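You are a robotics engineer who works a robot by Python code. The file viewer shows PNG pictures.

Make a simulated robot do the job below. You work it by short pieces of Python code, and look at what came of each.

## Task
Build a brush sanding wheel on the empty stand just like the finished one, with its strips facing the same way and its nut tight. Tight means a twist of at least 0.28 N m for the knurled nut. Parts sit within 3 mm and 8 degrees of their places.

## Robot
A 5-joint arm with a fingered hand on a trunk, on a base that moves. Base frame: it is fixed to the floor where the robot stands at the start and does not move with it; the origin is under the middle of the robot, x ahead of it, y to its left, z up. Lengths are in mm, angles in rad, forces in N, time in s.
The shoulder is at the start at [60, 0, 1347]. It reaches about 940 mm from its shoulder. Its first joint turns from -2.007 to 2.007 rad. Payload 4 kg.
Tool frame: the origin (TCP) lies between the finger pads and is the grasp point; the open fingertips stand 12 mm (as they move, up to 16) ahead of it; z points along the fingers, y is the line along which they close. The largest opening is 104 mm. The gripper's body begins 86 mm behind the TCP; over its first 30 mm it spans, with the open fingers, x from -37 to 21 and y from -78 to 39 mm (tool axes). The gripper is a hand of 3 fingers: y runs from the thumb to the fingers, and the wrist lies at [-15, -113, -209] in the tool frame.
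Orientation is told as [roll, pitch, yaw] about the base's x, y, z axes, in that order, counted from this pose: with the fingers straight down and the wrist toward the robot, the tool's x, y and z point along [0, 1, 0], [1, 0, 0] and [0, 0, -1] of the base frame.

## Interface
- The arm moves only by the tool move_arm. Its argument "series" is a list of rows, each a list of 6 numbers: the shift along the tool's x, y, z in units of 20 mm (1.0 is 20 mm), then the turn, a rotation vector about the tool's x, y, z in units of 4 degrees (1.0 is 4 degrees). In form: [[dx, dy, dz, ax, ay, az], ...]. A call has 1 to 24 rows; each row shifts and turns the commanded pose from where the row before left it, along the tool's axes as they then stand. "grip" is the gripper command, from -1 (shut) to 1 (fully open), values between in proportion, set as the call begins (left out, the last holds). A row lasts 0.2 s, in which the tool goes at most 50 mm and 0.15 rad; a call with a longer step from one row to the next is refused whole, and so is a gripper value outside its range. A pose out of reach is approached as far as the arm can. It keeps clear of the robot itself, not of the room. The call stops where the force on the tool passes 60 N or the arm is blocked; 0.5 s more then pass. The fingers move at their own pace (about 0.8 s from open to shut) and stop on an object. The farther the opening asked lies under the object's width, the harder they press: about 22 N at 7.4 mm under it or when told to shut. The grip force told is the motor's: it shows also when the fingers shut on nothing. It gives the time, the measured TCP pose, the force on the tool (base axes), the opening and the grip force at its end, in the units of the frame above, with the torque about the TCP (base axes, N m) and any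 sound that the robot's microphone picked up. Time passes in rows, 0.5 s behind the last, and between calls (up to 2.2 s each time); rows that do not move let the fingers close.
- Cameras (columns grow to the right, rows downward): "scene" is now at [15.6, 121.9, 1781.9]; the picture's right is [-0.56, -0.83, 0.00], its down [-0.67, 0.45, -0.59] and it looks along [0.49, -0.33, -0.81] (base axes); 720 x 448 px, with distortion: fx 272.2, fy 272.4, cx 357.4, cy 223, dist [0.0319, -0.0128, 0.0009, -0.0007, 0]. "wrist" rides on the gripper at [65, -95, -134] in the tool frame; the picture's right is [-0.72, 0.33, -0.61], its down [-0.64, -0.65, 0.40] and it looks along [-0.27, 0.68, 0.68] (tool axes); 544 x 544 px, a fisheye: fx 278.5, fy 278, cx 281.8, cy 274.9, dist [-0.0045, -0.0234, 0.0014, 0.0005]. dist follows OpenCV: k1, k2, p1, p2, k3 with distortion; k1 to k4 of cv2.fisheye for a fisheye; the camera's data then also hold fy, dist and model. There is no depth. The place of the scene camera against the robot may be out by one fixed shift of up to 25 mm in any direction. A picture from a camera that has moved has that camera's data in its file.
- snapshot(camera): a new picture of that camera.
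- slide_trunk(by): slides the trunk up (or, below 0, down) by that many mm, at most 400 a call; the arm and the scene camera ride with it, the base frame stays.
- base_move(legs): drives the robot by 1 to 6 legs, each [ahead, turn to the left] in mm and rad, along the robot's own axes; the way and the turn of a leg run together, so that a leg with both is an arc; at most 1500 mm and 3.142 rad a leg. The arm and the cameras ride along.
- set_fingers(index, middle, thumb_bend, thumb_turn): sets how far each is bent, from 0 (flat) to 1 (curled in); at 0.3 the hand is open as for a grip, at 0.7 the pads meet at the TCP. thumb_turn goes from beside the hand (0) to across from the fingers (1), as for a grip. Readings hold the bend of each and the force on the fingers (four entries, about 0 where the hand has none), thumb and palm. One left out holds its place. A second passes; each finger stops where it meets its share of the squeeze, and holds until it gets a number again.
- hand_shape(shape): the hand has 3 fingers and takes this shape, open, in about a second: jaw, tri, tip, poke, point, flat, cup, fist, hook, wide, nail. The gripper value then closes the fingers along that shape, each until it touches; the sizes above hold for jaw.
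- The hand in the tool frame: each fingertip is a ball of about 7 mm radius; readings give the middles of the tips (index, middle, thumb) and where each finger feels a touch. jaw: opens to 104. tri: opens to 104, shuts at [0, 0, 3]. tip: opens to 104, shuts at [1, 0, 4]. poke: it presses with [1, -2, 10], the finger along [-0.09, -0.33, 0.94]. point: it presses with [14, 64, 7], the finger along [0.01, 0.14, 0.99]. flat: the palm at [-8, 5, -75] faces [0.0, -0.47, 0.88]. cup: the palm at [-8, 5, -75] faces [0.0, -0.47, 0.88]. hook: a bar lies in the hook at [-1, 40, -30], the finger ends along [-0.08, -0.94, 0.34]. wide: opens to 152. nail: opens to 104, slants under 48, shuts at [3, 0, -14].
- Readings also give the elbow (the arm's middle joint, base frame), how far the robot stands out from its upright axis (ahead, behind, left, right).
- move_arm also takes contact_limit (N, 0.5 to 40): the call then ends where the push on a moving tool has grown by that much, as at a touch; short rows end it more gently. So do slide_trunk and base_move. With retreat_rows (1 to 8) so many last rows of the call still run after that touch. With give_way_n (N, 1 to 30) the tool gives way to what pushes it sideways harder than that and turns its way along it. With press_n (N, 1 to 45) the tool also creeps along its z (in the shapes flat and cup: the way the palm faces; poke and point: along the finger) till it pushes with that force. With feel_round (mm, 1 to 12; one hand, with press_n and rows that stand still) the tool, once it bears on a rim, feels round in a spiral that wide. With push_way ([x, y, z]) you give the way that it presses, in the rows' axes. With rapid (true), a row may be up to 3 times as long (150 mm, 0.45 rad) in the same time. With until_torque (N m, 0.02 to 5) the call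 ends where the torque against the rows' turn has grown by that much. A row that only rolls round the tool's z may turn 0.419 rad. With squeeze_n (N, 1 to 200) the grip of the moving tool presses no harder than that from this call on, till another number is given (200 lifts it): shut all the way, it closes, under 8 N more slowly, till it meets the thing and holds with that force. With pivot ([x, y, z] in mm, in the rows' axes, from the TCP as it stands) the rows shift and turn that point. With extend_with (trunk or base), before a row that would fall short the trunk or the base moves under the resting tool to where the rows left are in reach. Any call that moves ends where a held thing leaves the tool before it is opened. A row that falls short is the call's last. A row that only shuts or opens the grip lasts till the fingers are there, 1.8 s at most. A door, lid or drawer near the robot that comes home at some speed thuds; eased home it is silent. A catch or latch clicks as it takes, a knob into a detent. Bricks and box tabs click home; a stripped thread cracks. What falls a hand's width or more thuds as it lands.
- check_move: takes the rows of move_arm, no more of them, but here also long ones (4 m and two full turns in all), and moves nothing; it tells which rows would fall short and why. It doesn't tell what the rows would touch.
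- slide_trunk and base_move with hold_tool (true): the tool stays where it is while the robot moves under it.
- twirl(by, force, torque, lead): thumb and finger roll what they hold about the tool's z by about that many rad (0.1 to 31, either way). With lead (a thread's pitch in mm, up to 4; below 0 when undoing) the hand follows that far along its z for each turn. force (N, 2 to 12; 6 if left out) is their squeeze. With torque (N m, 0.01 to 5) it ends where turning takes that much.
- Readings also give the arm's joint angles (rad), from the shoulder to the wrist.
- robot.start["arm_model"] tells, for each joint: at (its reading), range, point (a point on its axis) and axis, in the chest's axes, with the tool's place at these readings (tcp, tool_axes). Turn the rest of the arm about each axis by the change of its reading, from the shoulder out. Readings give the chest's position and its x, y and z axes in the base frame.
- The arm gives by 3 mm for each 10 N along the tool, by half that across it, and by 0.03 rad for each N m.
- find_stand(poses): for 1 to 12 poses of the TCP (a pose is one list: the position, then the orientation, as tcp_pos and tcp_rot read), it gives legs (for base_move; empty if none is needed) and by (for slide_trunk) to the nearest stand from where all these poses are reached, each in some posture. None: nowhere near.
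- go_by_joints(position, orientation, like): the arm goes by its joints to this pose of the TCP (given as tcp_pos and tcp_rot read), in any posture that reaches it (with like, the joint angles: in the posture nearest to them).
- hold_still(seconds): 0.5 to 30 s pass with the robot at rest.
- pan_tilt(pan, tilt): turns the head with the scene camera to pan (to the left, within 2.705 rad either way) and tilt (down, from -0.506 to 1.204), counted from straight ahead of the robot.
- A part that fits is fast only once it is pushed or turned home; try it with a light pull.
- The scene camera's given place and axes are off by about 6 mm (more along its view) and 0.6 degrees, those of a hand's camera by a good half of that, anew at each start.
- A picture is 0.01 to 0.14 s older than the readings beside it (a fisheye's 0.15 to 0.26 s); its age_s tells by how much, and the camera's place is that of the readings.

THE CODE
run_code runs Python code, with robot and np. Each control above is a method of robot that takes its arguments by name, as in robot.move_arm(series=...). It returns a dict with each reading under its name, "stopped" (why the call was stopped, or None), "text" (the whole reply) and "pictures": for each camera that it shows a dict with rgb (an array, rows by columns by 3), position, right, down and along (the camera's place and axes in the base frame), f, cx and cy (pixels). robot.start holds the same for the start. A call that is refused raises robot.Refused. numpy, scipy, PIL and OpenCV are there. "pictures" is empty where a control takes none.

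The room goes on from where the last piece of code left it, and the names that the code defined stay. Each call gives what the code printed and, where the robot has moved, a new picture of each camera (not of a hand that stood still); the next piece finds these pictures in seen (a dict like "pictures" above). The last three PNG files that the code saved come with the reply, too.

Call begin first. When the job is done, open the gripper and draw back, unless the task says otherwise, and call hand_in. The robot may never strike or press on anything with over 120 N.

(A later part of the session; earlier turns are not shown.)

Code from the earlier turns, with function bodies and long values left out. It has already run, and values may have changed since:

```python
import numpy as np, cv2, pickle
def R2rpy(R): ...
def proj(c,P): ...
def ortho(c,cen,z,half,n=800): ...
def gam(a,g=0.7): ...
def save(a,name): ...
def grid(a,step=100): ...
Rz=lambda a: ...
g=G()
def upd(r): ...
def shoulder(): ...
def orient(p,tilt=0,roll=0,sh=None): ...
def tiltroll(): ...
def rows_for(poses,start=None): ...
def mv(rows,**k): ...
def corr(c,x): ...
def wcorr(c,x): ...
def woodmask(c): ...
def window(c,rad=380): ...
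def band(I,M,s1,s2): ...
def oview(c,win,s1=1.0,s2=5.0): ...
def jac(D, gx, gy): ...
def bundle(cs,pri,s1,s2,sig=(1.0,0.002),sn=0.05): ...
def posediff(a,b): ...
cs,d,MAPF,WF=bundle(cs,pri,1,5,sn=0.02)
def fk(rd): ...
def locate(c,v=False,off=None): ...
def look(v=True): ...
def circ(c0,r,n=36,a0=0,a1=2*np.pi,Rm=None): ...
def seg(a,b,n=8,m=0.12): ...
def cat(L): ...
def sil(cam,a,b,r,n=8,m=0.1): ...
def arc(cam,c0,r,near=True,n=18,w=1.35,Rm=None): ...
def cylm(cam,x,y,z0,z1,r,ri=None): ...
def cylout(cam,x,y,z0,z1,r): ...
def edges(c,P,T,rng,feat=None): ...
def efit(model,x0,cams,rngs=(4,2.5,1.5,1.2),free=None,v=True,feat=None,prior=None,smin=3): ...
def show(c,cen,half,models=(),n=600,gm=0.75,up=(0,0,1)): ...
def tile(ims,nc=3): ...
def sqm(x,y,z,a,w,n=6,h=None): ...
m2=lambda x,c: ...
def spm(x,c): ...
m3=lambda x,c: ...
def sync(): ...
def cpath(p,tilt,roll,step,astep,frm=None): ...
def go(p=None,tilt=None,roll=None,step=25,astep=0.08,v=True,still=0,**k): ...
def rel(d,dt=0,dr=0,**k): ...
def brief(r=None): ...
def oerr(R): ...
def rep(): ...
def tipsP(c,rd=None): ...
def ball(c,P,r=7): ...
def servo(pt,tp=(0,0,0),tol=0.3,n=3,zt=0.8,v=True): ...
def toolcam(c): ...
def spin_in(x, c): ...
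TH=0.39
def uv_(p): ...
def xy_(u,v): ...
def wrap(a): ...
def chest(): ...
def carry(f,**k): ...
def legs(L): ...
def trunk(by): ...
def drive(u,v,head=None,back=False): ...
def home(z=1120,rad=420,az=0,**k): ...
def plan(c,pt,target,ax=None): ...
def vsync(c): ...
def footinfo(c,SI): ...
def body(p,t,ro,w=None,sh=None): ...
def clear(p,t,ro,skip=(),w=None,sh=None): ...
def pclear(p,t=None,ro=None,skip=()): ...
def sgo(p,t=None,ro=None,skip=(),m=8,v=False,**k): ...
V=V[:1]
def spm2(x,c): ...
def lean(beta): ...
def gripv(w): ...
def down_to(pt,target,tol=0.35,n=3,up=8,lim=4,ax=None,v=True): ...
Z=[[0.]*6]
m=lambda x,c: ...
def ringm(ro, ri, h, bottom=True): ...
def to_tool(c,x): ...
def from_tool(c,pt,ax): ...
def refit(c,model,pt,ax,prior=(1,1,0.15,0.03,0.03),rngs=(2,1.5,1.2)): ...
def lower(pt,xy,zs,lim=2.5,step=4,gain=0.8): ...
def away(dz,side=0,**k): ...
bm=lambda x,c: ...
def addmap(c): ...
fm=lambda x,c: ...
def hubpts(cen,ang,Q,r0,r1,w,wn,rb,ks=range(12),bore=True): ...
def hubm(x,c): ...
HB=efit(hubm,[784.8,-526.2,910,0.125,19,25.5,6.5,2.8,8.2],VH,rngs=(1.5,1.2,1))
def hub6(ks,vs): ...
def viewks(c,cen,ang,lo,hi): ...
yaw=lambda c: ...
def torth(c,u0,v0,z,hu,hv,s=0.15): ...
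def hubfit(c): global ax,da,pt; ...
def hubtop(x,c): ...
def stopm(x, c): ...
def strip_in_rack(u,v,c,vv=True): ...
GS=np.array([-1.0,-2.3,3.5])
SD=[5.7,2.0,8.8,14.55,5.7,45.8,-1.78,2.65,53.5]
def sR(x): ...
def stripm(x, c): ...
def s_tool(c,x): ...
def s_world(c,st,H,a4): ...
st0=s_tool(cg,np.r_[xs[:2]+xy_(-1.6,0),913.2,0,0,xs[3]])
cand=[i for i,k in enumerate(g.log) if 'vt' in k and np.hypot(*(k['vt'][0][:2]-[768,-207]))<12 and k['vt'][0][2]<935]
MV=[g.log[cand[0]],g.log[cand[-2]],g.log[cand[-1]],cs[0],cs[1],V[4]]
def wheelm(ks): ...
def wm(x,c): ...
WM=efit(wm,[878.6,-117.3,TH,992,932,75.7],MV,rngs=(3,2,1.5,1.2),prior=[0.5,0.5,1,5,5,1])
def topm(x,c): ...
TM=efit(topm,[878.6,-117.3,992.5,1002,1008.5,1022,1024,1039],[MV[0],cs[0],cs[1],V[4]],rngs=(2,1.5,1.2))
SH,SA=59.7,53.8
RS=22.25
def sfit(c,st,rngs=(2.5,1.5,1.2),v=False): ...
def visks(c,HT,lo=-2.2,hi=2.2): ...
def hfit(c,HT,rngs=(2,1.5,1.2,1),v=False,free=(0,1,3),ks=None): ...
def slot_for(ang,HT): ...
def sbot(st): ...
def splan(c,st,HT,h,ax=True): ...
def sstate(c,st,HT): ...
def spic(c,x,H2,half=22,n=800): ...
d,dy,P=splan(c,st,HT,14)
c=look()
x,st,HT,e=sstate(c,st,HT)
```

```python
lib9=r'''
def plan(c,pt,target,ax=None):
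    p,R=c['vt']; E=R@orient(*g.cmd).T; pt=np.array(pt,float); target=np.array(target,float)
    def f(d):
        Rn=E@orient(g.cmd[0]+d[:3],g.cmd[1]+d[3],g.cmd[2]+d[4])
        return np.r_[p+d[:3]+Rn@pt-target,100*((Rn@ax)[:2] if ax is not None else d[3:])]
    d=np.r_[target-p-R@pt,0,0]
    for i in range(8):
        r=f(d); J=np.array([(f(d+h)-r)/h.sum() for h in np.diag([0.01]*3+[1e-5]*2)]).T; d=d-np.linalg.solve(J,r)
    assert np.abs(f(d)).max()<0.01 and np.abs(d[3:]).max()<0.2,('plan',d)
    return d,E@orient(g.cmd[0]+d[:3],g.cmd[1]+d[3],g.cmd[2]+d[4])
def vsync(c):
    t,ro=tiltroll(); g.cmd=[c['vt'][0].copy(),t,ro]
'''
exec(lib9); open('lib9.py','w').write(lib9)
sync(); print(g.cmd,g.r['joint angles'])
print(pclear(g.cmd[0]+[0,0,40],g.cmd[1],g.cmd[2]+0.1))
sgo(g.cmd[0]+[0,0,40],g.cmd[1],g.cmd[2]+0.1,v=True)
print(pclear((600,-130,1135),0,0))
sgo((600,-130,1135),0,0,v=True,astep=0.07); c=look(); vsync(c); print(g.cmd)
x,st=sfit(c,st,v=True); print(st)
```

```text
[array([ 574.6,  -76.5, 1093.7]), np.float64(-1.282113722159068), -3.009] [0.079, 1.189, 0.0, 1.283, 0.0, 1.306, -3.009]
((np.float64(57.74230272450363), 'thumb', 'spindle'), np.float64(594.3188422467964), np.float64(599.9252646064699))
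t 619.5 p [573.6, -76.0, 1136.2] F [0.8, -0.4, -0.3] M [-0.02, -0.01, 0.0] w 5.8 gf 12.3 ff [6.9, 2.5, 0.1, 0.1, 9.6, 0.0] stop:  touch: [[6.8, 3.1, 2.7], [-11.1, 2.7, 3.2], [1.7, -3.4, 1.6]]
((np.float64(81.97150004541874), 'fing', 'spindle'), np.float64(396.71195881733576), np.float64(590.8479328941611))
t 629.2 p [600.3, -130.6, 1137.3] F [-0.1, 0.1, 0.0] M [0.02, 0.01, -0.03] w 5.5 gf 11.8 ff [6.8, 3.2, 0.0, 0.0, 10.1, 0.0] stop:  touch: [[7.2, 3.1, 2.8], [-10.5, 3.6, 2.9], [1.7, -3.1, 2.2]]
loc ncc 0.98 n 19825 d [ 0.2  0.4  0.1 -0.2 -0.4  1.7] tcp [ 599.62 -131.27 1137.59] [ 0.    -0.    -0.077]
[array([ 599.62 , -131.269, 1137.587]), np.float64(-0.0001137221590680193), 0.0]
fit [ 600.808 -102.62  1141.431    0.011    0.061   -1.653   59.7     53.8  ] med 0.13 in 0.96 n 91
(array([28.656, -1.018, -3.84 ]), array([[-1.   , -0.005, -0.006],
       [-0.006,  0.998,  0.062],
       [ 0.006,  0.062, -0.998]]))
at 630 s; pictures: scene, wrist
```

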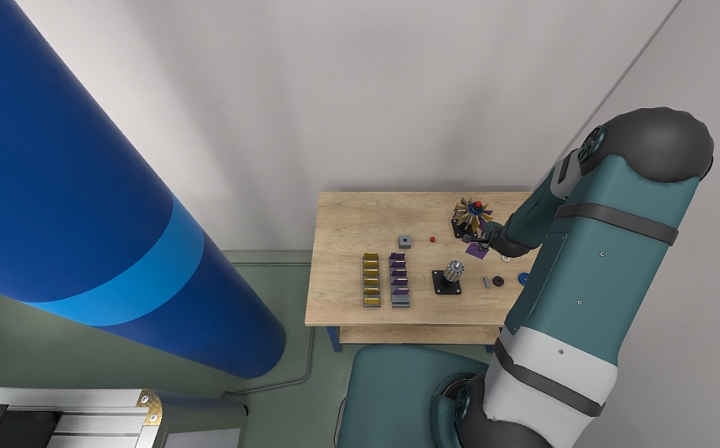

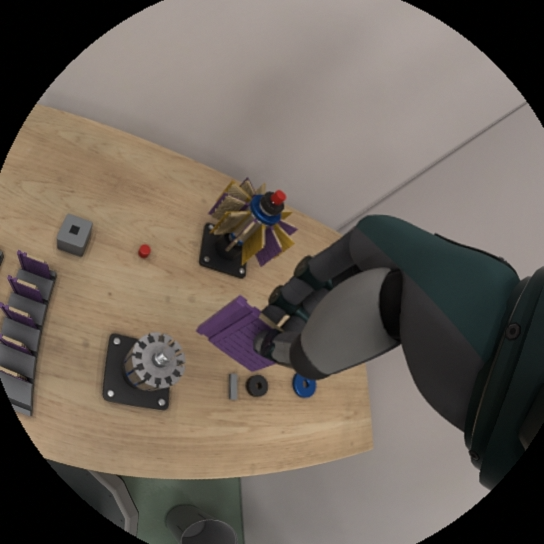

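```python
def sfit(c,st,rngs=(2.5,1.5,1.2),v=False):
    x=efit(stripm,s_world(c,st,SH,SA),[c],free=[0,1,3,4,5],rngs=rngs,v=v); return x,s_tool(c,x)
x,st=sfit(c,st0,rngs=(4,3,2,1.5,1.2),v=True); print(st[0],st[1][:,2])
d,dy,P=splan(c,st,HT,55); print(d,dy); sgo(g.cmd[0]+d[:3],g.cmd[1]+d[3],g.cmd[2]+d[4],step=20); c=look(); vsync(c)
x,st=sfit(c,st,v=True); d,dy,P=splan(c,st,HT,14); print(d,dy); assert np.hypot(*d[:2])<6
rel(d[:3],d[3],d[4],step=10,contact_limit=3,v=False); c=look()
x,st,HT,e=sstate(c,st,HT)
save(spic(c,x,HT,40,1000),'a.png')
```

```text
fit [ 599.242 -102.096 1143.549    0.013    0.051   -1.647   59.7     53.8  ] med 0.20 in 0.88 n 85
[29.058 -2.619 -5.959] [-0.009  0.053 -0.999]
[-17.791 -16.874 -35.94    0.052  -0.014] 0.0169031995134592
loc ncc 0.99 n 21895 d [ 0.2  1.   0.6  0.3 -0.7  1.1] tcp [ 581.85 -148.   1101.04] [-0.012 -0.055 -0.1  ]
fit [ 581.91  -118.724 1106.502   -0.004    0.      -1.677   59.7     53.8  ] med 0.14 in 0.88 n 85
[ -0.137  -0.141 -40.411  -0.      0.006] 0.00789611242265309
loc ncc 0.99 n 24726 d [ 0.1  0.5 -0.5 -0.4 -0.7  0.1] tcp [ 582.78 -147.94 1060.29] [-0.006 -0.061 -0.108]
  spine-slot rad,tan,h [-0.74  1.78 13.69] yaw 0.006 lean -0.005 -0.007 hub [584.37  -97.37  992.512   0.922] in hand [29.16 -2.53 -5.95] ncc 0.99
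at 634 s; pictures: scene, wrist, a.png
```

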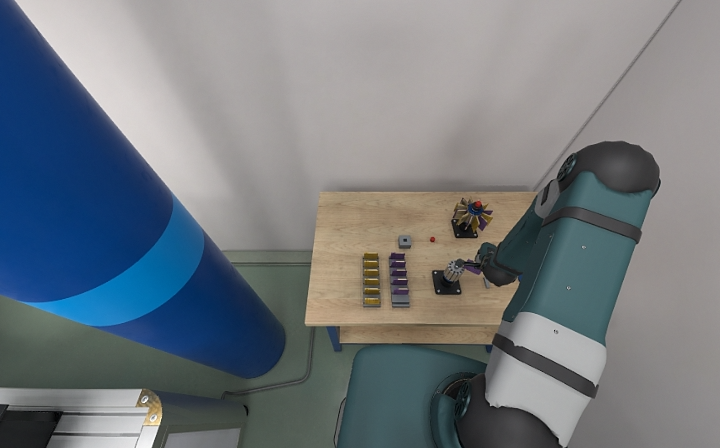

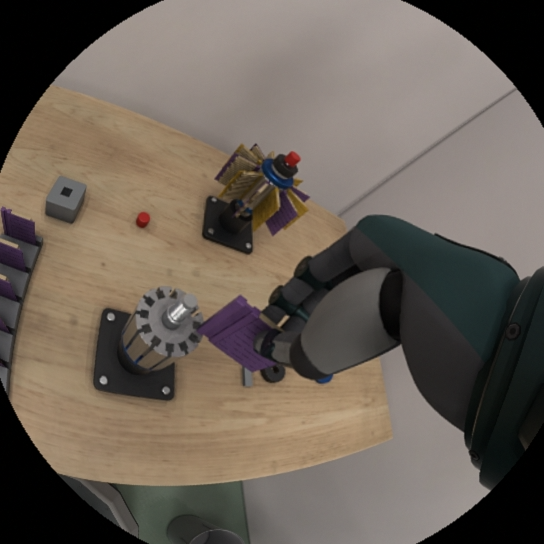

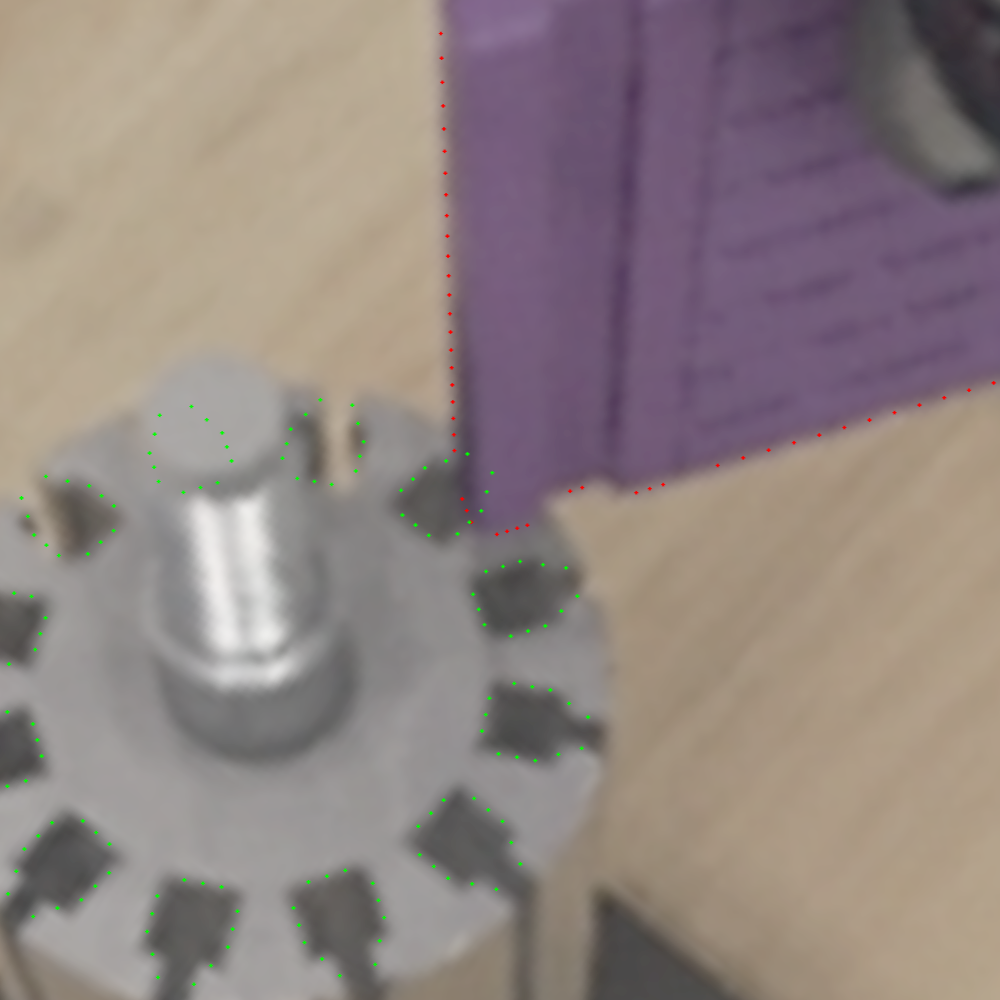

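```python
def center_spine(c,x,st,HT,e,h=3,n=4,tol=0.22,bias=(0,0),up=6):
    for i in range(n):
        a,P=slot_for(x[5],HT); dd=Rz(a)@np.array([bias[0]-e[0],bias[1]-e[1],h+up-e[2]])
        if i>0 or e[2]<h+up+2: rel(dd,v=False,step=10)
        else: rel(dd,v=False,step=10,contact_limit=3)
        r=rel((0,0,-up),v=False,step=3,contact_limit=2); c=look(False); x,st,HT,e=sstate(c,st,HT)
        if r['stopped'] or np.abs(e[:2]-bias).max()<tol: break
    return c,x,st,HT,e
c,x,st,HT,e=center_spine(c,x,st,HT,e)
a=spic(c,x,HT)
r=rel((0,0,-7),step=1,contact_limit=1.5,still=2); c=look(False); x2,st2,H2,e2=sstate(c,st,HT)
save(tile([a,spic(c,s_world(c,st,SH,SA),HT)],2),'a.png')
```

```text
spine-slot rad,tan,h [2.16 1.22 3.29] yaw -0.042 lean -0.041 -0.011 hub [584.396 -97.367 992.512   0.923] in hand [29.35 -1.97 -5.92] ncc 0.99
  spine-slot rad,tan,h [-0.94 -2.54  3.43] yaw -0.005 lean -0.025 0.011 hub [584.412 -97.375 992.512   0.923] in hand [28.84 -2.59 -5.95] ncc 0.99
  spine-slot rad,tan,h [-0.07 -1.46  1.98] yaw 0.012 lean -0.031 0.017 hub [584.413 -97.378 992.512   0.923] in hand [29.07 -3.15 -5.99] ncc 0.99
  spine-slot rad,tan,h [0.78 0.33 3.65] yaw -0.013 lean -0.034 0.011 hub [584.392 -97.374 992.512   0.923] in hand [28.97 -2.61 -5.96] ncc 0.99
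t 643.8 p [581.4, -146.6, 1042.9] F [0.9, 0.4, 0.1] M [0.02, 0.0, 0.02] w 4.3 gf 11.7 ff [6.9, 2.5, 0.1, 0.1, 9.3, 0.1] stop:  mean force: [-0.46, 0.16, 0.1] touch: [[6.3, 2.6, 2.9], [-10.7, 3.0, 3.7], [0.0, -2.9, 2.1]]
  spine-slot rad,tan,h [-0.45 -0.78 -3.83] yaw 0.026 lean -0.007 0.019 hub [584.327 -97.397 992.512   0.919] in hand [28.5  -2.92 -5.97] ncc 0.99
at 644 s; pictures: scene, wrist, a.png
```

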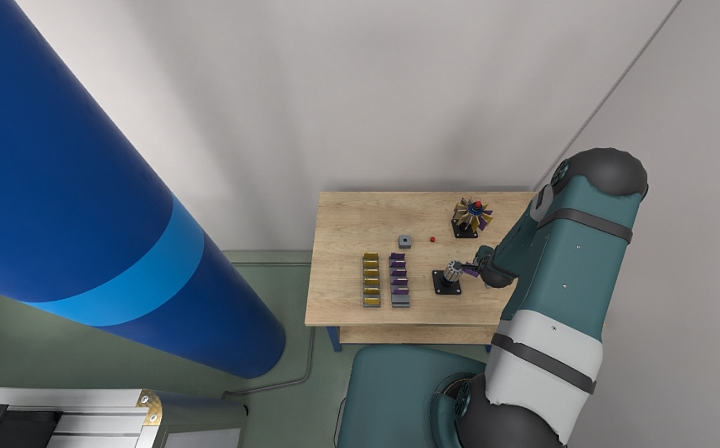

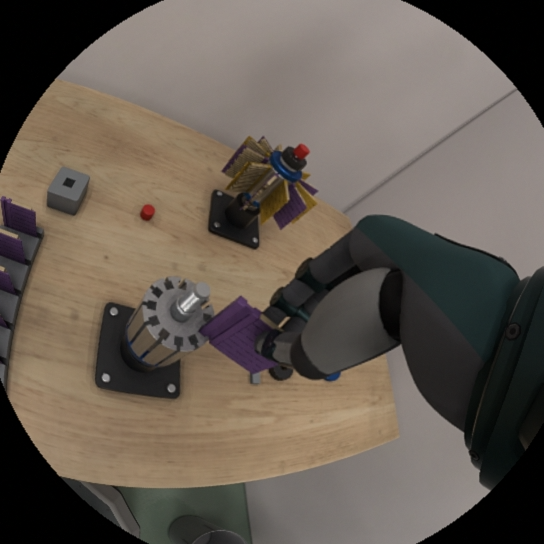

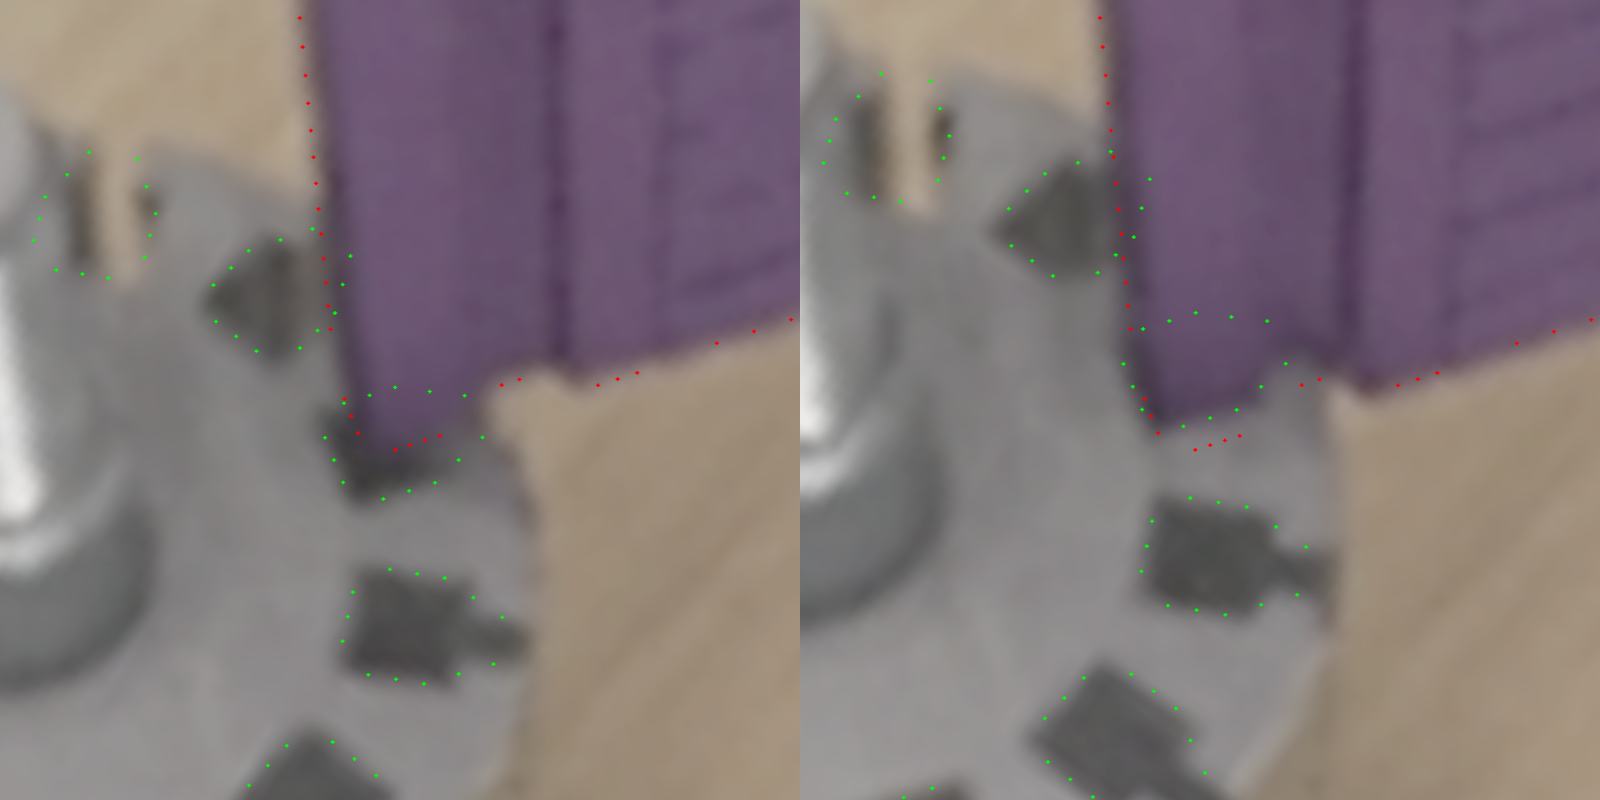

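```python
for dz in (12,14,14):
    r=rel((0,0,-dz),step=2.5,contact_limit=2.5,still=2)
    if r['stopped']: break
c=look(False); x2,st2,H2,e2=sstate(c,st,HT)
ims=[]
for k in g.log[-8:]:
    ims.append(show(toolcam(k),(10,0,25),45,[],n=450,up=(0,0,-1)))
    tc=toolcam(k); xx,ss=sfit(k,st0,rngs=(4,3,2,1.5,1.2)); print(ss[0].round(2),ss[1][:,2],ss[1][:,0],(k['vt'][0]).round(2),R2rpy(k['vt'][1]))
save(tile(ims,4),'a.png')
```

```text
t 645.9 p [582.0, -147.2, 1030.2] F [0.3, -0.5, 0.4] M [0.01, -0.01, 0.02] w 4.3 gf 12.2 ff [6.8, 2.5, 0.1, 0.1, 9.4, 0.0] stop:  mean force: [0.0, 0.04, 0.28] touch: [[5.1, 3.2, 1.6], [-10.4, 2.9, 3.1], [0.3, -2.7, 1.8]]
t 647.7 p [582.4, -147.1, 1016.9] F [-1.1, 0.3, 0.1] M [-0.01, -0.02, 0.0] w 4.4 gf 11.9 ff [6.7, 2.6, 0.0, 0.1, 9.5, 0.0] stop:  mean force: [-0.14, -0.11, 0.26] touch: [[4.5, 2.5, 2.9], [-11.6, 3.1, 2.7], [0.1, -2.9, 2.4]]
t 649.5 p [582.8, -147.7, 1003.5] F [-0.3, 1.0, 0.6] M [-0.02, 0.0, -0.01] w 4.7 gf 11.8 ff [6.4, 2.4, 0.0, 0.0, 9.1, 0.1] stop:  mean force: [0.11, 0.11, -0.08] touch: [[4.8, 1.9, 3.2], [-10.8, 3.3, 2.8], [0.6, -3.4, 2.2]]
  spine-slot rad,tan,h [ -0.25  -1.15 -43.38] yaw 0.038 lean 0.029 0.014 hub [584.826 -97.335 992.512   0.946] in hand [26.58 -3.4  -5.99] ncc 0.99
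[29.07 -2.56 -5.97] [-0.008  0.054 -0.998] [-1.    -0.006  0.007] [ 581.85 -148.   1101.04] [-0.012 -0.055 -0.1  ]
[29.16 -2.52 -5.97] [-0.002  0.054 -0.999] [-1.    -0.012  0.001] [ 582.78 -147.94 1060.29] [-0.006 -0.061 -0.108]
[29.32 -1.97 -5.94] [ 0.032  0.046 -0.998] [-0.998 -0.056 -0.034] [ 581.05 -148.75 1049.86] [-0.007 -0.061 -0.108]
[28.84 -2.61 -5.97] [ 0.021  0.065 -0.998] [-0.999 -0.024 -0.022] [ 579.79 -145.73 1049.97] [-0.005 -0.058 -0.105]
[29.06 -3.14 -6.  ] [ 0.027  0.071 -0.997] [-1.    -0.004 -0.027] [ 581.62 -146.65 1048.52] [-0.006 -0.058 -0.106]
[28.95 -2.63 -5.97] [ 0.028  0.065 -0.997] [-0.999 -0.028 -0.03 ] [ 582.4  -147.37 1050.2 ] [-0.006 -0.057 -0.106]
[28.51 -2.93 -5.99] [ 0.003  0.076 -0.997] [-1.     0.004 -0.003] [ 582.12 -147.2  1042.75] [-0.006 -0.058 -0.106]
[28.75 -3.63 -6.03] [ 0.023  0.007 -1.   ] [-1.    -0.    -0.023] [ 583.21 -147.71 1003.2 ] [-0.007 -0.058 -0.106]
at 650 s; pictures: scene, wrist, a.png
```

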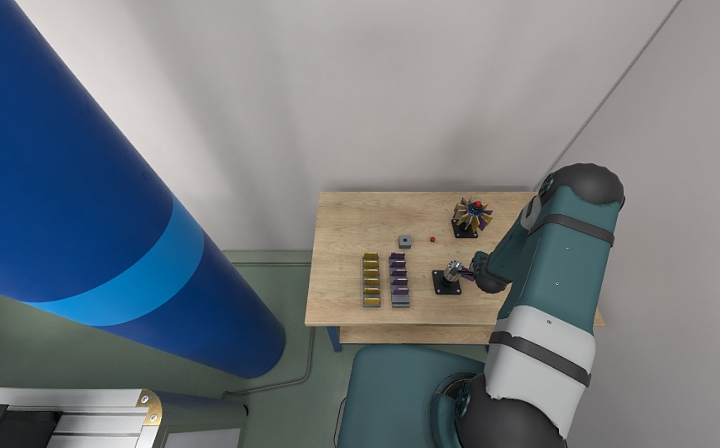

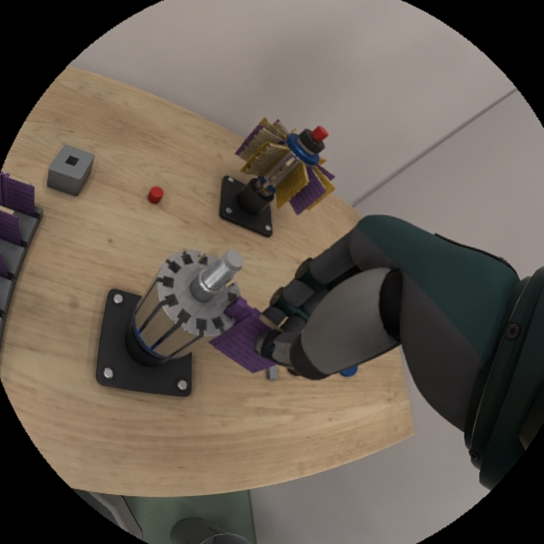

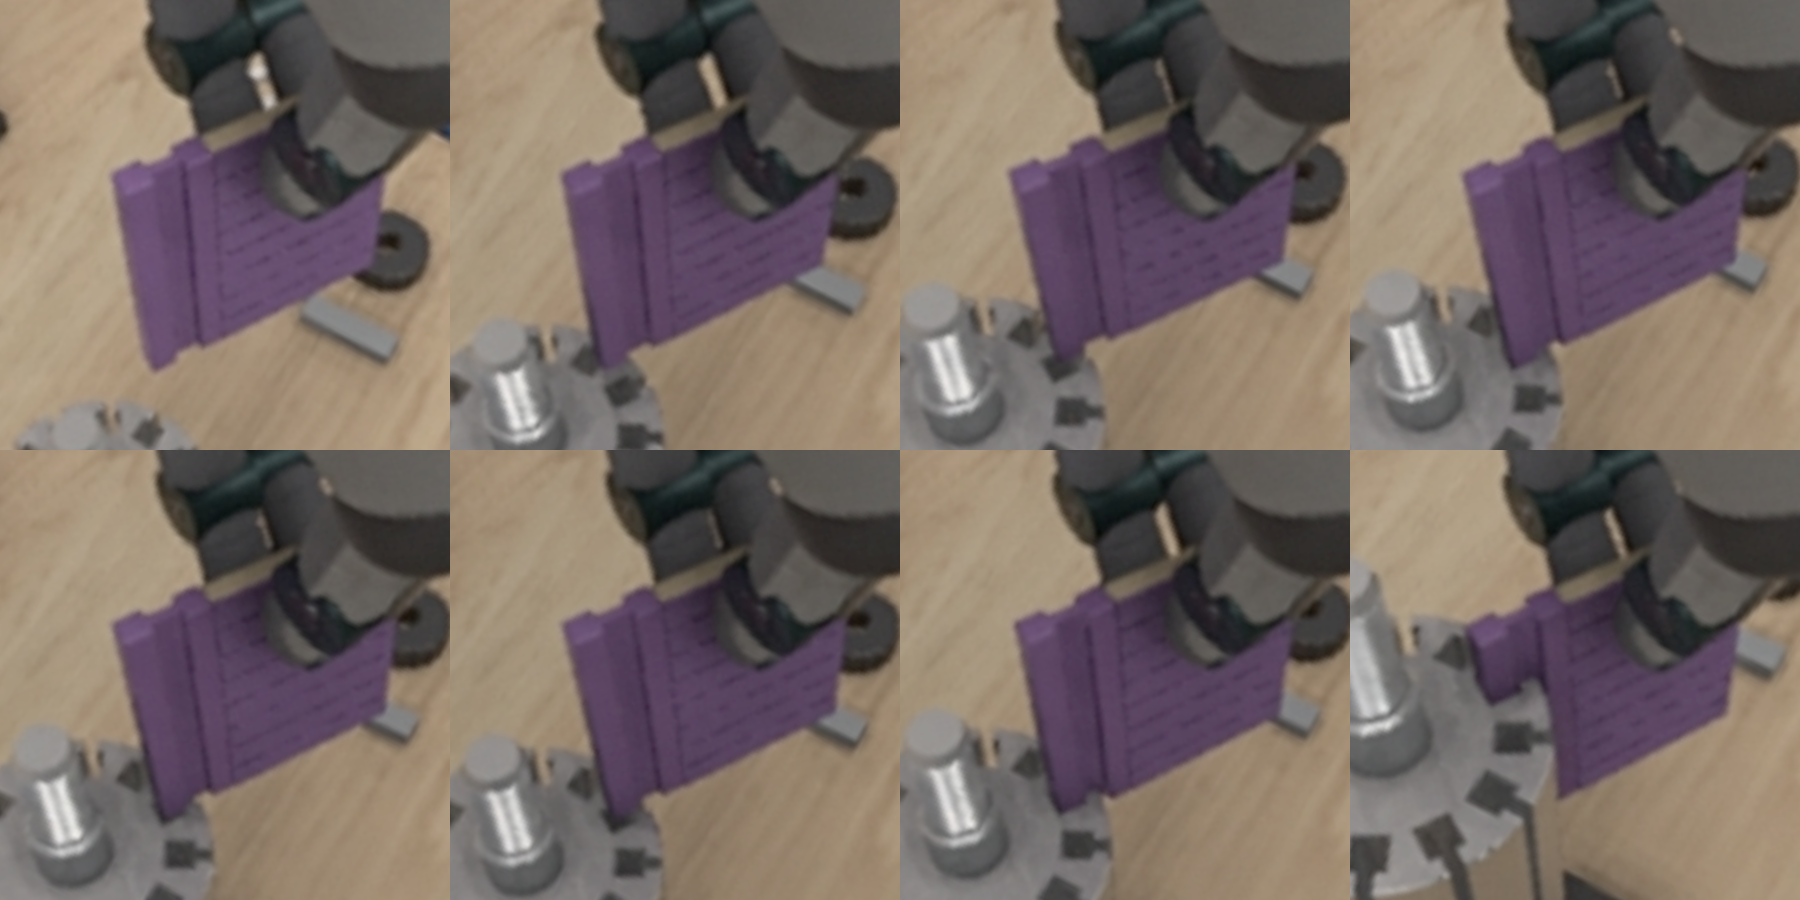

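```python
r=rel((0,0,-19),step=2,contact_limit=2.5,still=2)
c=look(False); print(c['vt'][0], 'strip top',(c['vt'][0]+c['vt'][1]@st[0])[2])
mv(Z*4,grip=gripv(20)); rel((0,0,45),step=10,v=False,contact_limit=4); c=look(False)
HT=hfit(c,HT,v=True)
a,P=slot_for(yaw(c)-np.pi/2,HT); xs_=np.r_[P[:2],992.7,a,SD]
save(show(c,P,55,[hubtop(HT,c)[0],stopm(xs_,c)[0]],n=900),'a.png')
```

```text
t 652.9 p [583.7, -148.4, 985.3] F [-0.1, -2.0, 1.1] M [0.01, -0.03, 0.02] w 2.5 gf 12.4 ff [4.9, 2.7, 0.0, 0.1, 7.8, 0.1] stop:  mean force: [0.14, -0.65, 2.21] touch: [[5.8, 3.7, 2.2], [-11.6, 3.2, 4.3], [0.3, -2.7, 1.1]]
[ 583.884 -147.418  984.101] strip top 989.7050596460275
fit [584.709 -97.408 992.512   0.982] med 0.15 in 1.00 n 65
at 658 s; pictures: scene, wrist, a.png
```

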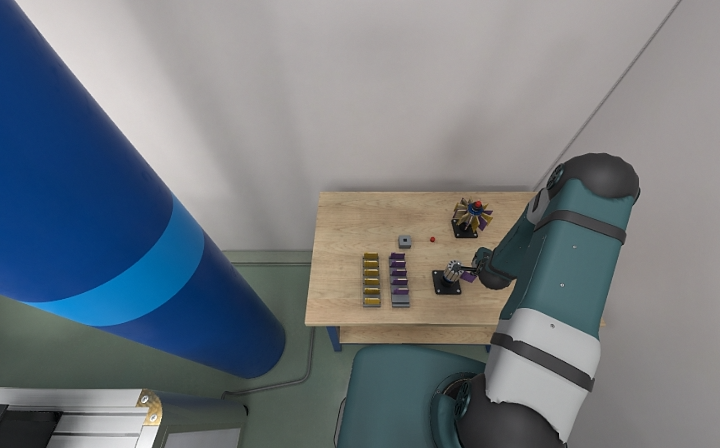

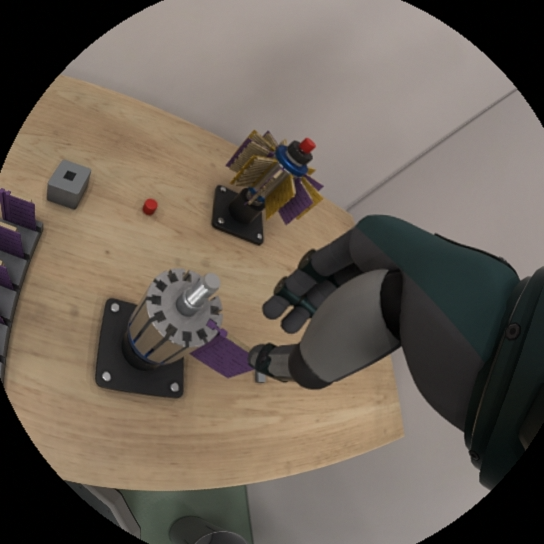

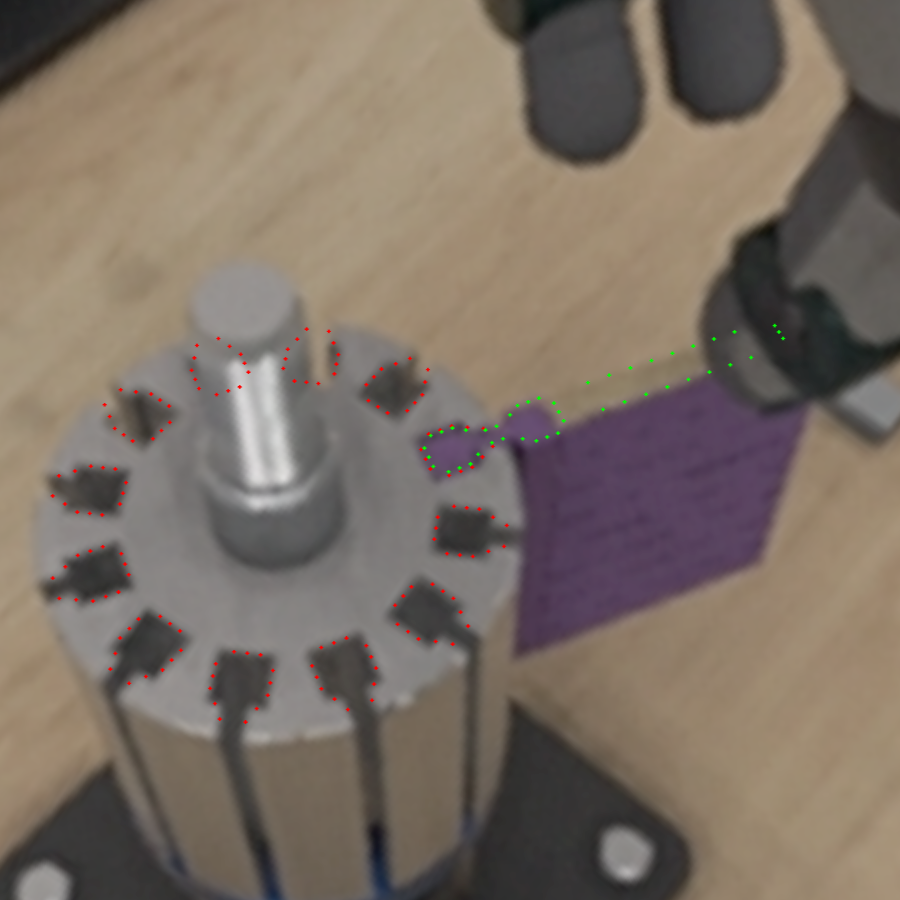

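```python
lib15=r'''
def hub_angle(c,HT,guess):
    v=c['position']-HT[:3]; a0=np.arctan2(v[1],v[0]); a=a0+np.linspace(-np.pi*2/3,np.pi/3,180,endpoint=False)
    def samp(r):
        q=proj(c,HT[:3]+r*np.c_[np.cos(a),np.sin(a),0*a]).astype(np.float32); return cv2.remap(c['rgb'].astype(np.float32),q[None,:,0],q[None,:,1],cv2.INTER_LINEAR)[0]
    ref=np.median(np.vstack([samp(16),samp(17)]),0); s_=sum(np.minimum(np.linalg.norm(samp(r)-ref,axis=1),60) for r in(21,22.25,23.5))
    ph=np.angle(((s_-s_.mean())*np.exp(12j*a)).sum())/12
    return guess+wrap(12*(ph-guess))/12
def hubnow(c,guess=None,v=True):
    global HT
    H=HT.copy(); H[3]=hub_angle(c,HT,HT[3] if guess is None else guess); H2=hfit(c,H,v=False)
    if v: print('  hub',H2.round(3),'first guess %.3f'%H[3])
    assert abs(H2[3]-H[3])<0.06 and np.hypot(*(H2[:2]-[584.6,-97.2]))<3
    HT=H2; return HT
PK=np.array([0.6,-1.0,3.4]); RP=64.; ZP=984.5
def arcto(a0,a1,**k):
    """poke finger from polar angle a0 to a1 round the hub"""
    n=int(max(1,np.ceil(abs(a1-a0)/0.07))); p0=g.cmd[0].copy(); R0_=orient(*g.cmd); q0=p0+R0_@PK; cen=q0-RP*np.array([np.cos(a0),np.sin(a0),0]); ps=[]
    for i in range(1,n+1):
        a=a0+(a1-a0)*i/n; q=cen+RP*np.array([np.cos(a),np.sin(a),0]); p=q-R0_@PK; p=q-orient(p,g.cmd[1],g.cmd[2])@PK; ps.append((p,orient(p,g.cmd[1],g.cmd[2])))
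    r=mv(rows_for(ps,(p0,R0_)),**k)
    if r['stopped']: brief(); vsync(look(False)); raise RuntimeError('arc stopped')
    g.cmd[0]=ps[-1][0]
def finger_angle(c):
    q=c['vt'][0]+c['vt'][1]@PK-HT[:3]; return np.arctan2(q[1],q[0]),np.hypot(q[0],q[1])
g.lag=0.21
def index_hub(phi,turn,pic=False):
    """phi: angle of the slot whose strip is pushed; turn>0"""
    goal=HT[3]+turn; off=phi-HT[3]
    upd(robot.hand_shape(shape='poke')); c=look(False); vsync(c)
    a=phi-0.29; P=HT[:3]+RP*np.array([np.cos(a),np.sin(a),0])
    d,_=plan(c,PK,np.r_[P[:2],1015]); go(g.cmd[0]+d[:3],0,0,v=False); c=look(False)
    d,_=plan(c,PK,np.r_[P[:2],ZP]); assert np.hypot(*d[:2])<5; rel(np.r_[d[:2],0],v=False); r=rel((0,0,d[2]),step=6,contact_limit=3,v=False); assert not r['stopped']
    a1=max(a,phi+turn-g.lag-0.07); arcto(a,a1,contact_limit=6); a=a1
    for i in range(4):
        c=look(False); hubnow(c,max(HT[3],goal-0.07) if i==0 else None); fa,fr=finger_angle(c); rest=goal-HT[3]; print('  lag %.3f r %.1f rest %.3f'%(HT[3]+off-fa,fr,rest),g.r['contact_force'])
        if rest<0.012: break
        arcto(a,a+rest*0.9,contact_limit=6); a+=rest*0.9
    im=show(c,HT[:3],80,[hubtop(HT,c)[0]],n=700)
    arcto(a,a-0.06); rel((0,0,60),v=False,step=15); upd(robot.hand_shape(shape='jaw')); mv(Z*2,grip=gripv(22)); c=look(False); vsync(c); hubnow(c)
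    return im,c
'''
exec(lib15); open('lib15.py','w').write(lib15)
hubnow(c)
PHT=-1.675
phi1=HT[3]-5*np.pi/6; print(phi1)
rel((0,0,15),v=False)
im,c=index_hub(phi1,PHT+np.pi/3-phi1)
save(tile([im,show(c,HT[:3],80,[hubtop(HT,c)[0]],n=700)],2),'a.png')
```

```text
hub [584.7   -97.408 992.512   0.983] first guess 0.984
-1.6353659361442958
  hub [584.999 -97.466 992.512   1.851] first guess 1.844
  lag 0.136 r 65.6 rest 0.139 [-0.3, -0.3, 0.0]
  hub [584.957 -97.407 992.512   1.955] first guess 1.953
  lag 0.123 r 65.0 rest 0.035 [0.3, 0.5, -0.7]
  hub [584.909 -97.332 992.512   1.979] first guess 1.978
  lag 0.113 r 64.8 rest 0.012 [-0.1, 0.5, -0.1]
  hub [584.893 -97.277 992.512   1.983] first guess 1.983
at 676 s; pictures: scene, wrist, a.png
```

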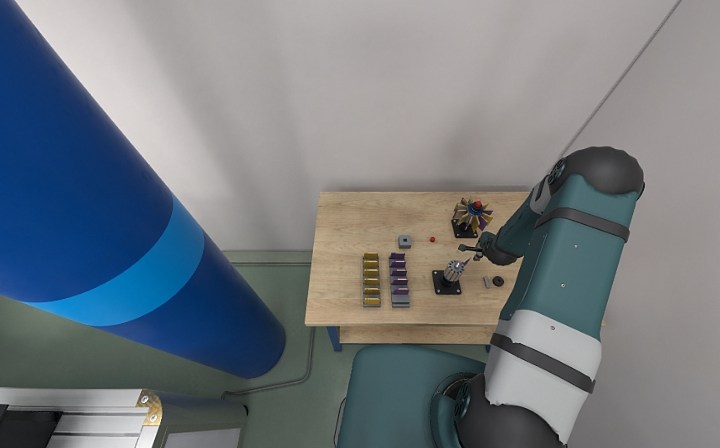

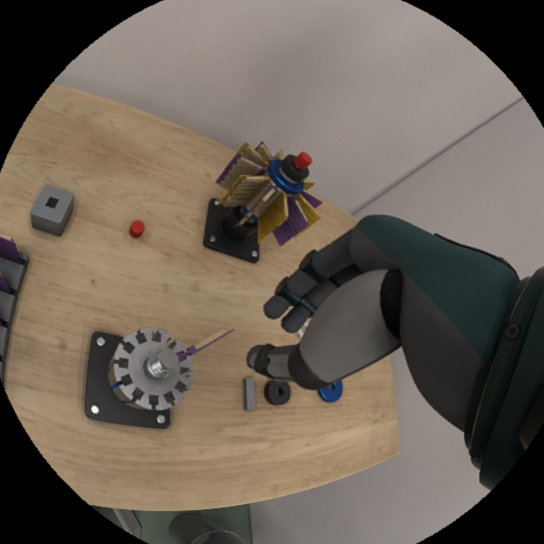

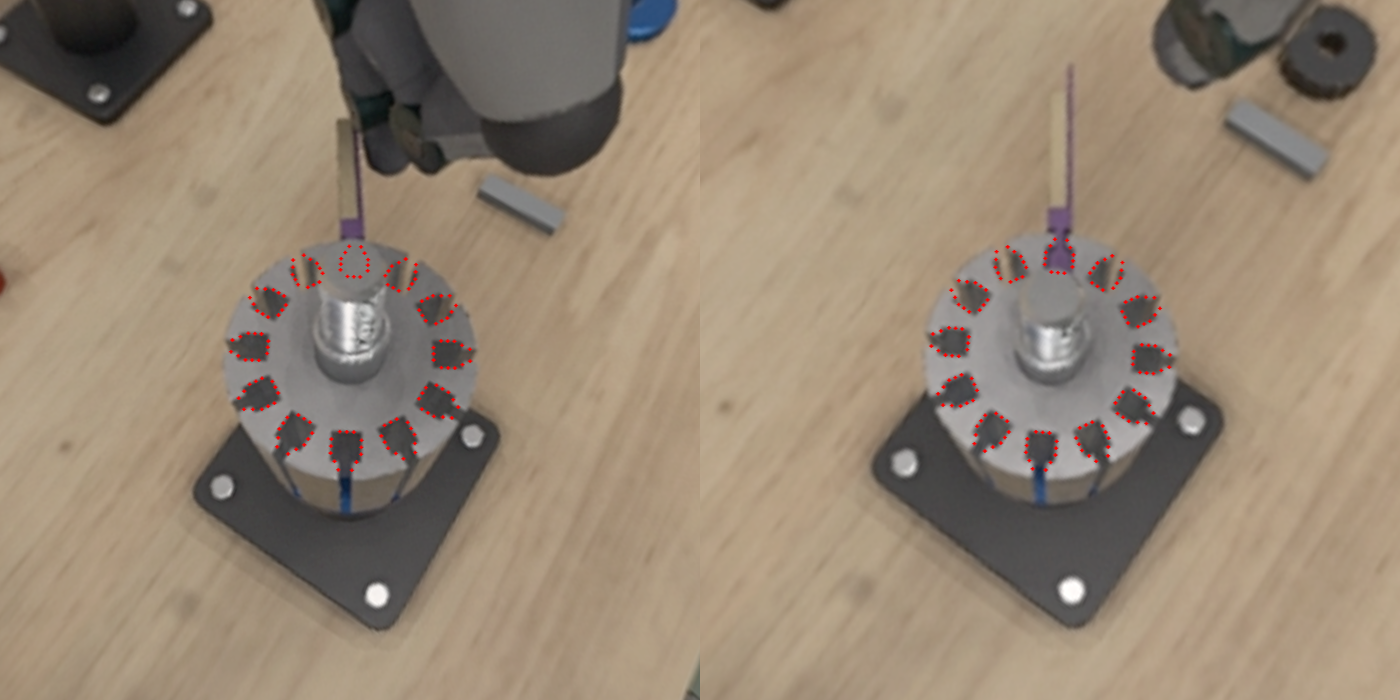

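```python
g.lag=0.10
def pick(u,v):
    mv(Z*1,grip=gripv(22))
    xs=np.r_[xy_(u,v),913.2,TH-np.pi/2,SD]; tgt=xs[:3]+Rz(xs[3])@[30,0,-9]
    sgo(np.r_[g.cmd[0][:2],max(g.cmd[0][2],1075)],0,0,skip=('spindle',)); sgo(np.r_[tgt[:2]+xy_(max(0,450-u),0),1075],0,0,step=35); sgo(tgt+[0,0,40],0,0,step=30); c=look(False); vsync(c)
    c=down_to(GS,tgt+[0,0,20],n=1,ax=np.array([0,0,1.]),v=False,up=6)
    xs=efit(lambda x,c:cat([stopm(x,c)]),xs,[c],free=[0,1],rngs=(2.5,1.5,1.2),v=False); print('  strip at',uv_(xs).round(2),'tool yaw %.3f'%yaw(c)); assert np.abs(uv_(xs)-[u,v]).max()<2
    tgt=xs[:3]+Rz(xs[3])@[30,0,-9]
    e=tgt-(c['vt'][0]+c['vt'][1]@GS); r=rel(e,step=4,contact_limit=3,v=False); assert not r['stopped']
    c=look(False); e=tgt-(c['vt'][0]+c['vt'][1]@GS); print('  err',e.round(2))
    if np.hypot(*e[:2])>1.2: rel(e*0.7,v=False)
    mv(Z*3,grip=gripv(10)); mv(Z*8,grip=-1,squeeze_n=12); brief(); cg=look(False)
    st0=s_tool(cg,np.r_[xs[:3],0,0,xs[3]])
    r=rel((0,0,16),step=4,contact_limit=5,v=False); assert not r['stopped']
    rel((0,0,50),step=20,v=False); sgo(np.r_[xy_(max(u,450),uv_(g.cmd[0])[1]),1105],step=30)
    return st0
def hover(st0,h=12):
    c=look(False); vsync(c); st=st0
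    d,dy,P=splan(c,st,HT,56,ax=False); sgo(g.cmd[0]+d[:3],step=25); c=look(False); vsync(c)
    x,st=sfit(c,st0,rngs=(4,3,2,1.5,1.2),v=True); print('  in hand',st[0].round(2),st[1][:,2],st[1][:,0]); im=show(c,x[:3]+sR(x)@[22,0,-30],45,[stripm(x,c)[0]],n=700)
    d,dy,P=splan(c,st,HT,h+22); print('  plan',d,'dyaw %.3f'%dy); assert np.hypot(*d[:2])<12
    rel(d[:3],d[3],d[4],step=10,contact_limit=3,v=False); c=look(False)
    x,st=sfit(c,st); d,dy,P=splan(c,st,HT,h+8,ax=False); rel(d[:3],step=10,contact_limit=3,v=False); rel((0,0,-8),step=4,contact_limit=3,v=False); c=look(False)
    x,st,H2,e=sstate(c,st,HT); return c,x,st,H2,e,im
st0=pick(451.4,-96.2)
c,x,st,HT,e,im=hover(st0)
save(tile([im,spic(c,x,HT,35,700)],2),'a.png')
```

```text
strip at [450.95 -96.48] tool yaw 0.394
  err [ 0.97  0.21 -0.36]
t 689.5 p [466.2, 54.8, 909.4] F [-0.5, 0.7, -0.3] M [-0.01, -0.04, 0.01] w 0.9 gf 12.4 ff [7.4, 4.4, 0.0, 0.1, 11.1, 0.0] stop:  mean force: [0.31, 0.27, 0.22] touch: [[6.1, 2.8, 4.7], [-10.0, 2.4, 4.0], [-1.1, -3.2, 3.1]]
fit [ 583.214 -120.093 1109.995   -0.008    0.013   -1.735   59.7     53.8  ] med 0.17 in 0.94 n 85
  in hand [29.08 -1.76 -5.14] [ 0.007  0.008 -1.   ] [-0.999 -0.05  -0.007]
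  plan [ -1.093   0.768 -24.048   0.012   0.016] dyaw -0.066
  spine-slot rad,tan,h [ 0.16 -1.18 11.04] yaw -0.058 lean 0.004 0.003 hub [584.908 -97.306 992.512   1.981] in hand [29.01 -1.77 -5.14] ncc 0.99
at 702 s; pictures: scene, wrist, a.png
```

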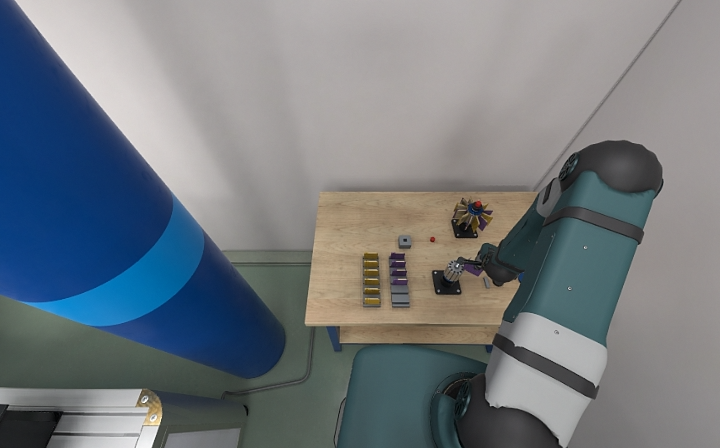

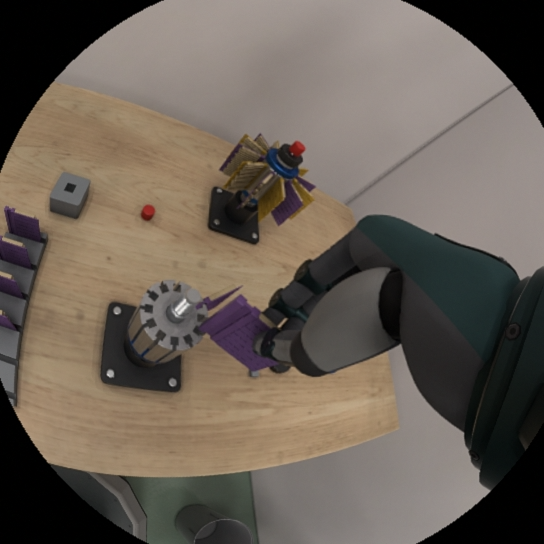

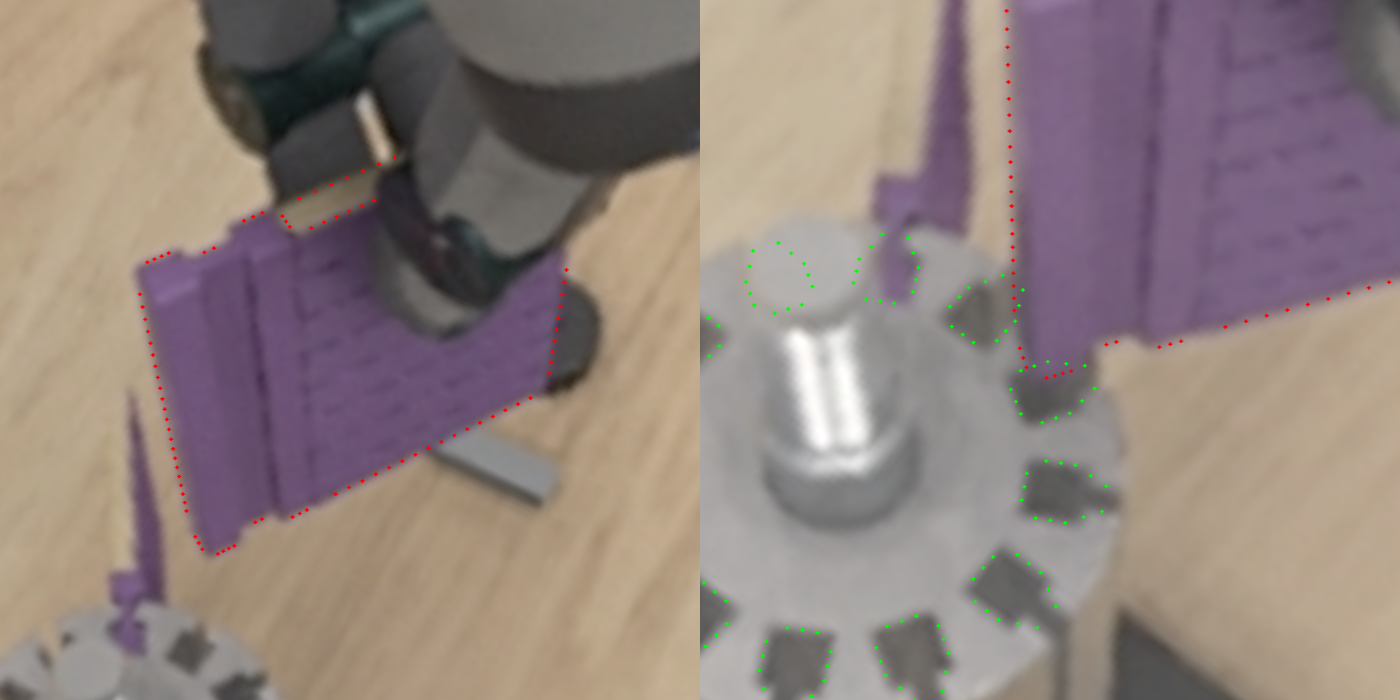

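```python
def enter(c,x,st,H,e,bias0=(0,0)):
    a,P=slot_for(x[5],H); bias=np.array([bias0[0],bias0[1]-3*wrap(x[5]-a)])
    c,x,st,H,e=center_spine(c,x,st,H,e,h=3,n=4,tol=0.3,bias=bias)
    im=spic(c,x,H,n=700); z0=c['vt'][0][2]
    r=rel((0,0,-e[2]-5),step=1.2,contact_limit=1.5,still=2); c=look(False); dep=z0-c['vt'][0][2]-e[2]
    x2,st2=sfit(c,st); print('  depth %.1f'%dep,'in hand',st2[0].round(2),st2[1][:,2],st[1][:,2])
    return (not r['stopped']),c,x,st,H,e,tile([im,spic(c,s_world(c,st,SH,SA),H,n=700)],2)
ok,c,x,st,HT,e,im=enter(c,x,st,HT,e); save(im,'a.png')
```

```text
spine-slot rad,tan,h [-0.81 -0.58  2.16] yaw -0.024 lean 0.009 0.013 hub [584.964 -97.279 992.512   1.981] in hand [28.68 -2.38 -5.15] ncc 0.99
  spine-slot rad,tan,h [0.4  0.68 4.82] yaw -0.033 lean 0.008 0.013 hub [584.904 -97.284 992.512   1.981] in hand [28.72 -2.03 -5.15] ncc 0.99
  spine-slot rad,tan,h [-0.73  0.24  2.42] yaw -0.036 lean 0.009 0.013 hub [584.92  -97.289 992.512   1.983] in hand [28.74 -2.05 -5.15] ncc 0.99
  spine-slot rad,tan,h [0.12 0.53 2.47] yaw -0.035 lean 0.011 0.015 hub [584.95  -97.311 992.512   1.982] in hand [28.69 -2.03 -5.15] ncc 0.99
t 711.1 p [583.0, -148.7, 1042.0] F [0.9, 0.1, -0.1] M [-0.01, -0.01, 0.03] w 1.2 gf 11.9 ff [7.6, 3.7, 0.0, 0.0, 11.3, 0.0] stop:  mean force: [0.24, 0.25, 0.07] touch: [[6.0, 2.0, 4.2], [-11.4, 2.4, 3.2], [-0.5, -3.1, 3.4]]
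  depth 4.9 in hand [28.68 -1.94 -5.15] [-0.004  0.027 -1.   ] [-0.002  0.026 -1.   ]
at 712 s; pictures: scene, wrist, a.png
```

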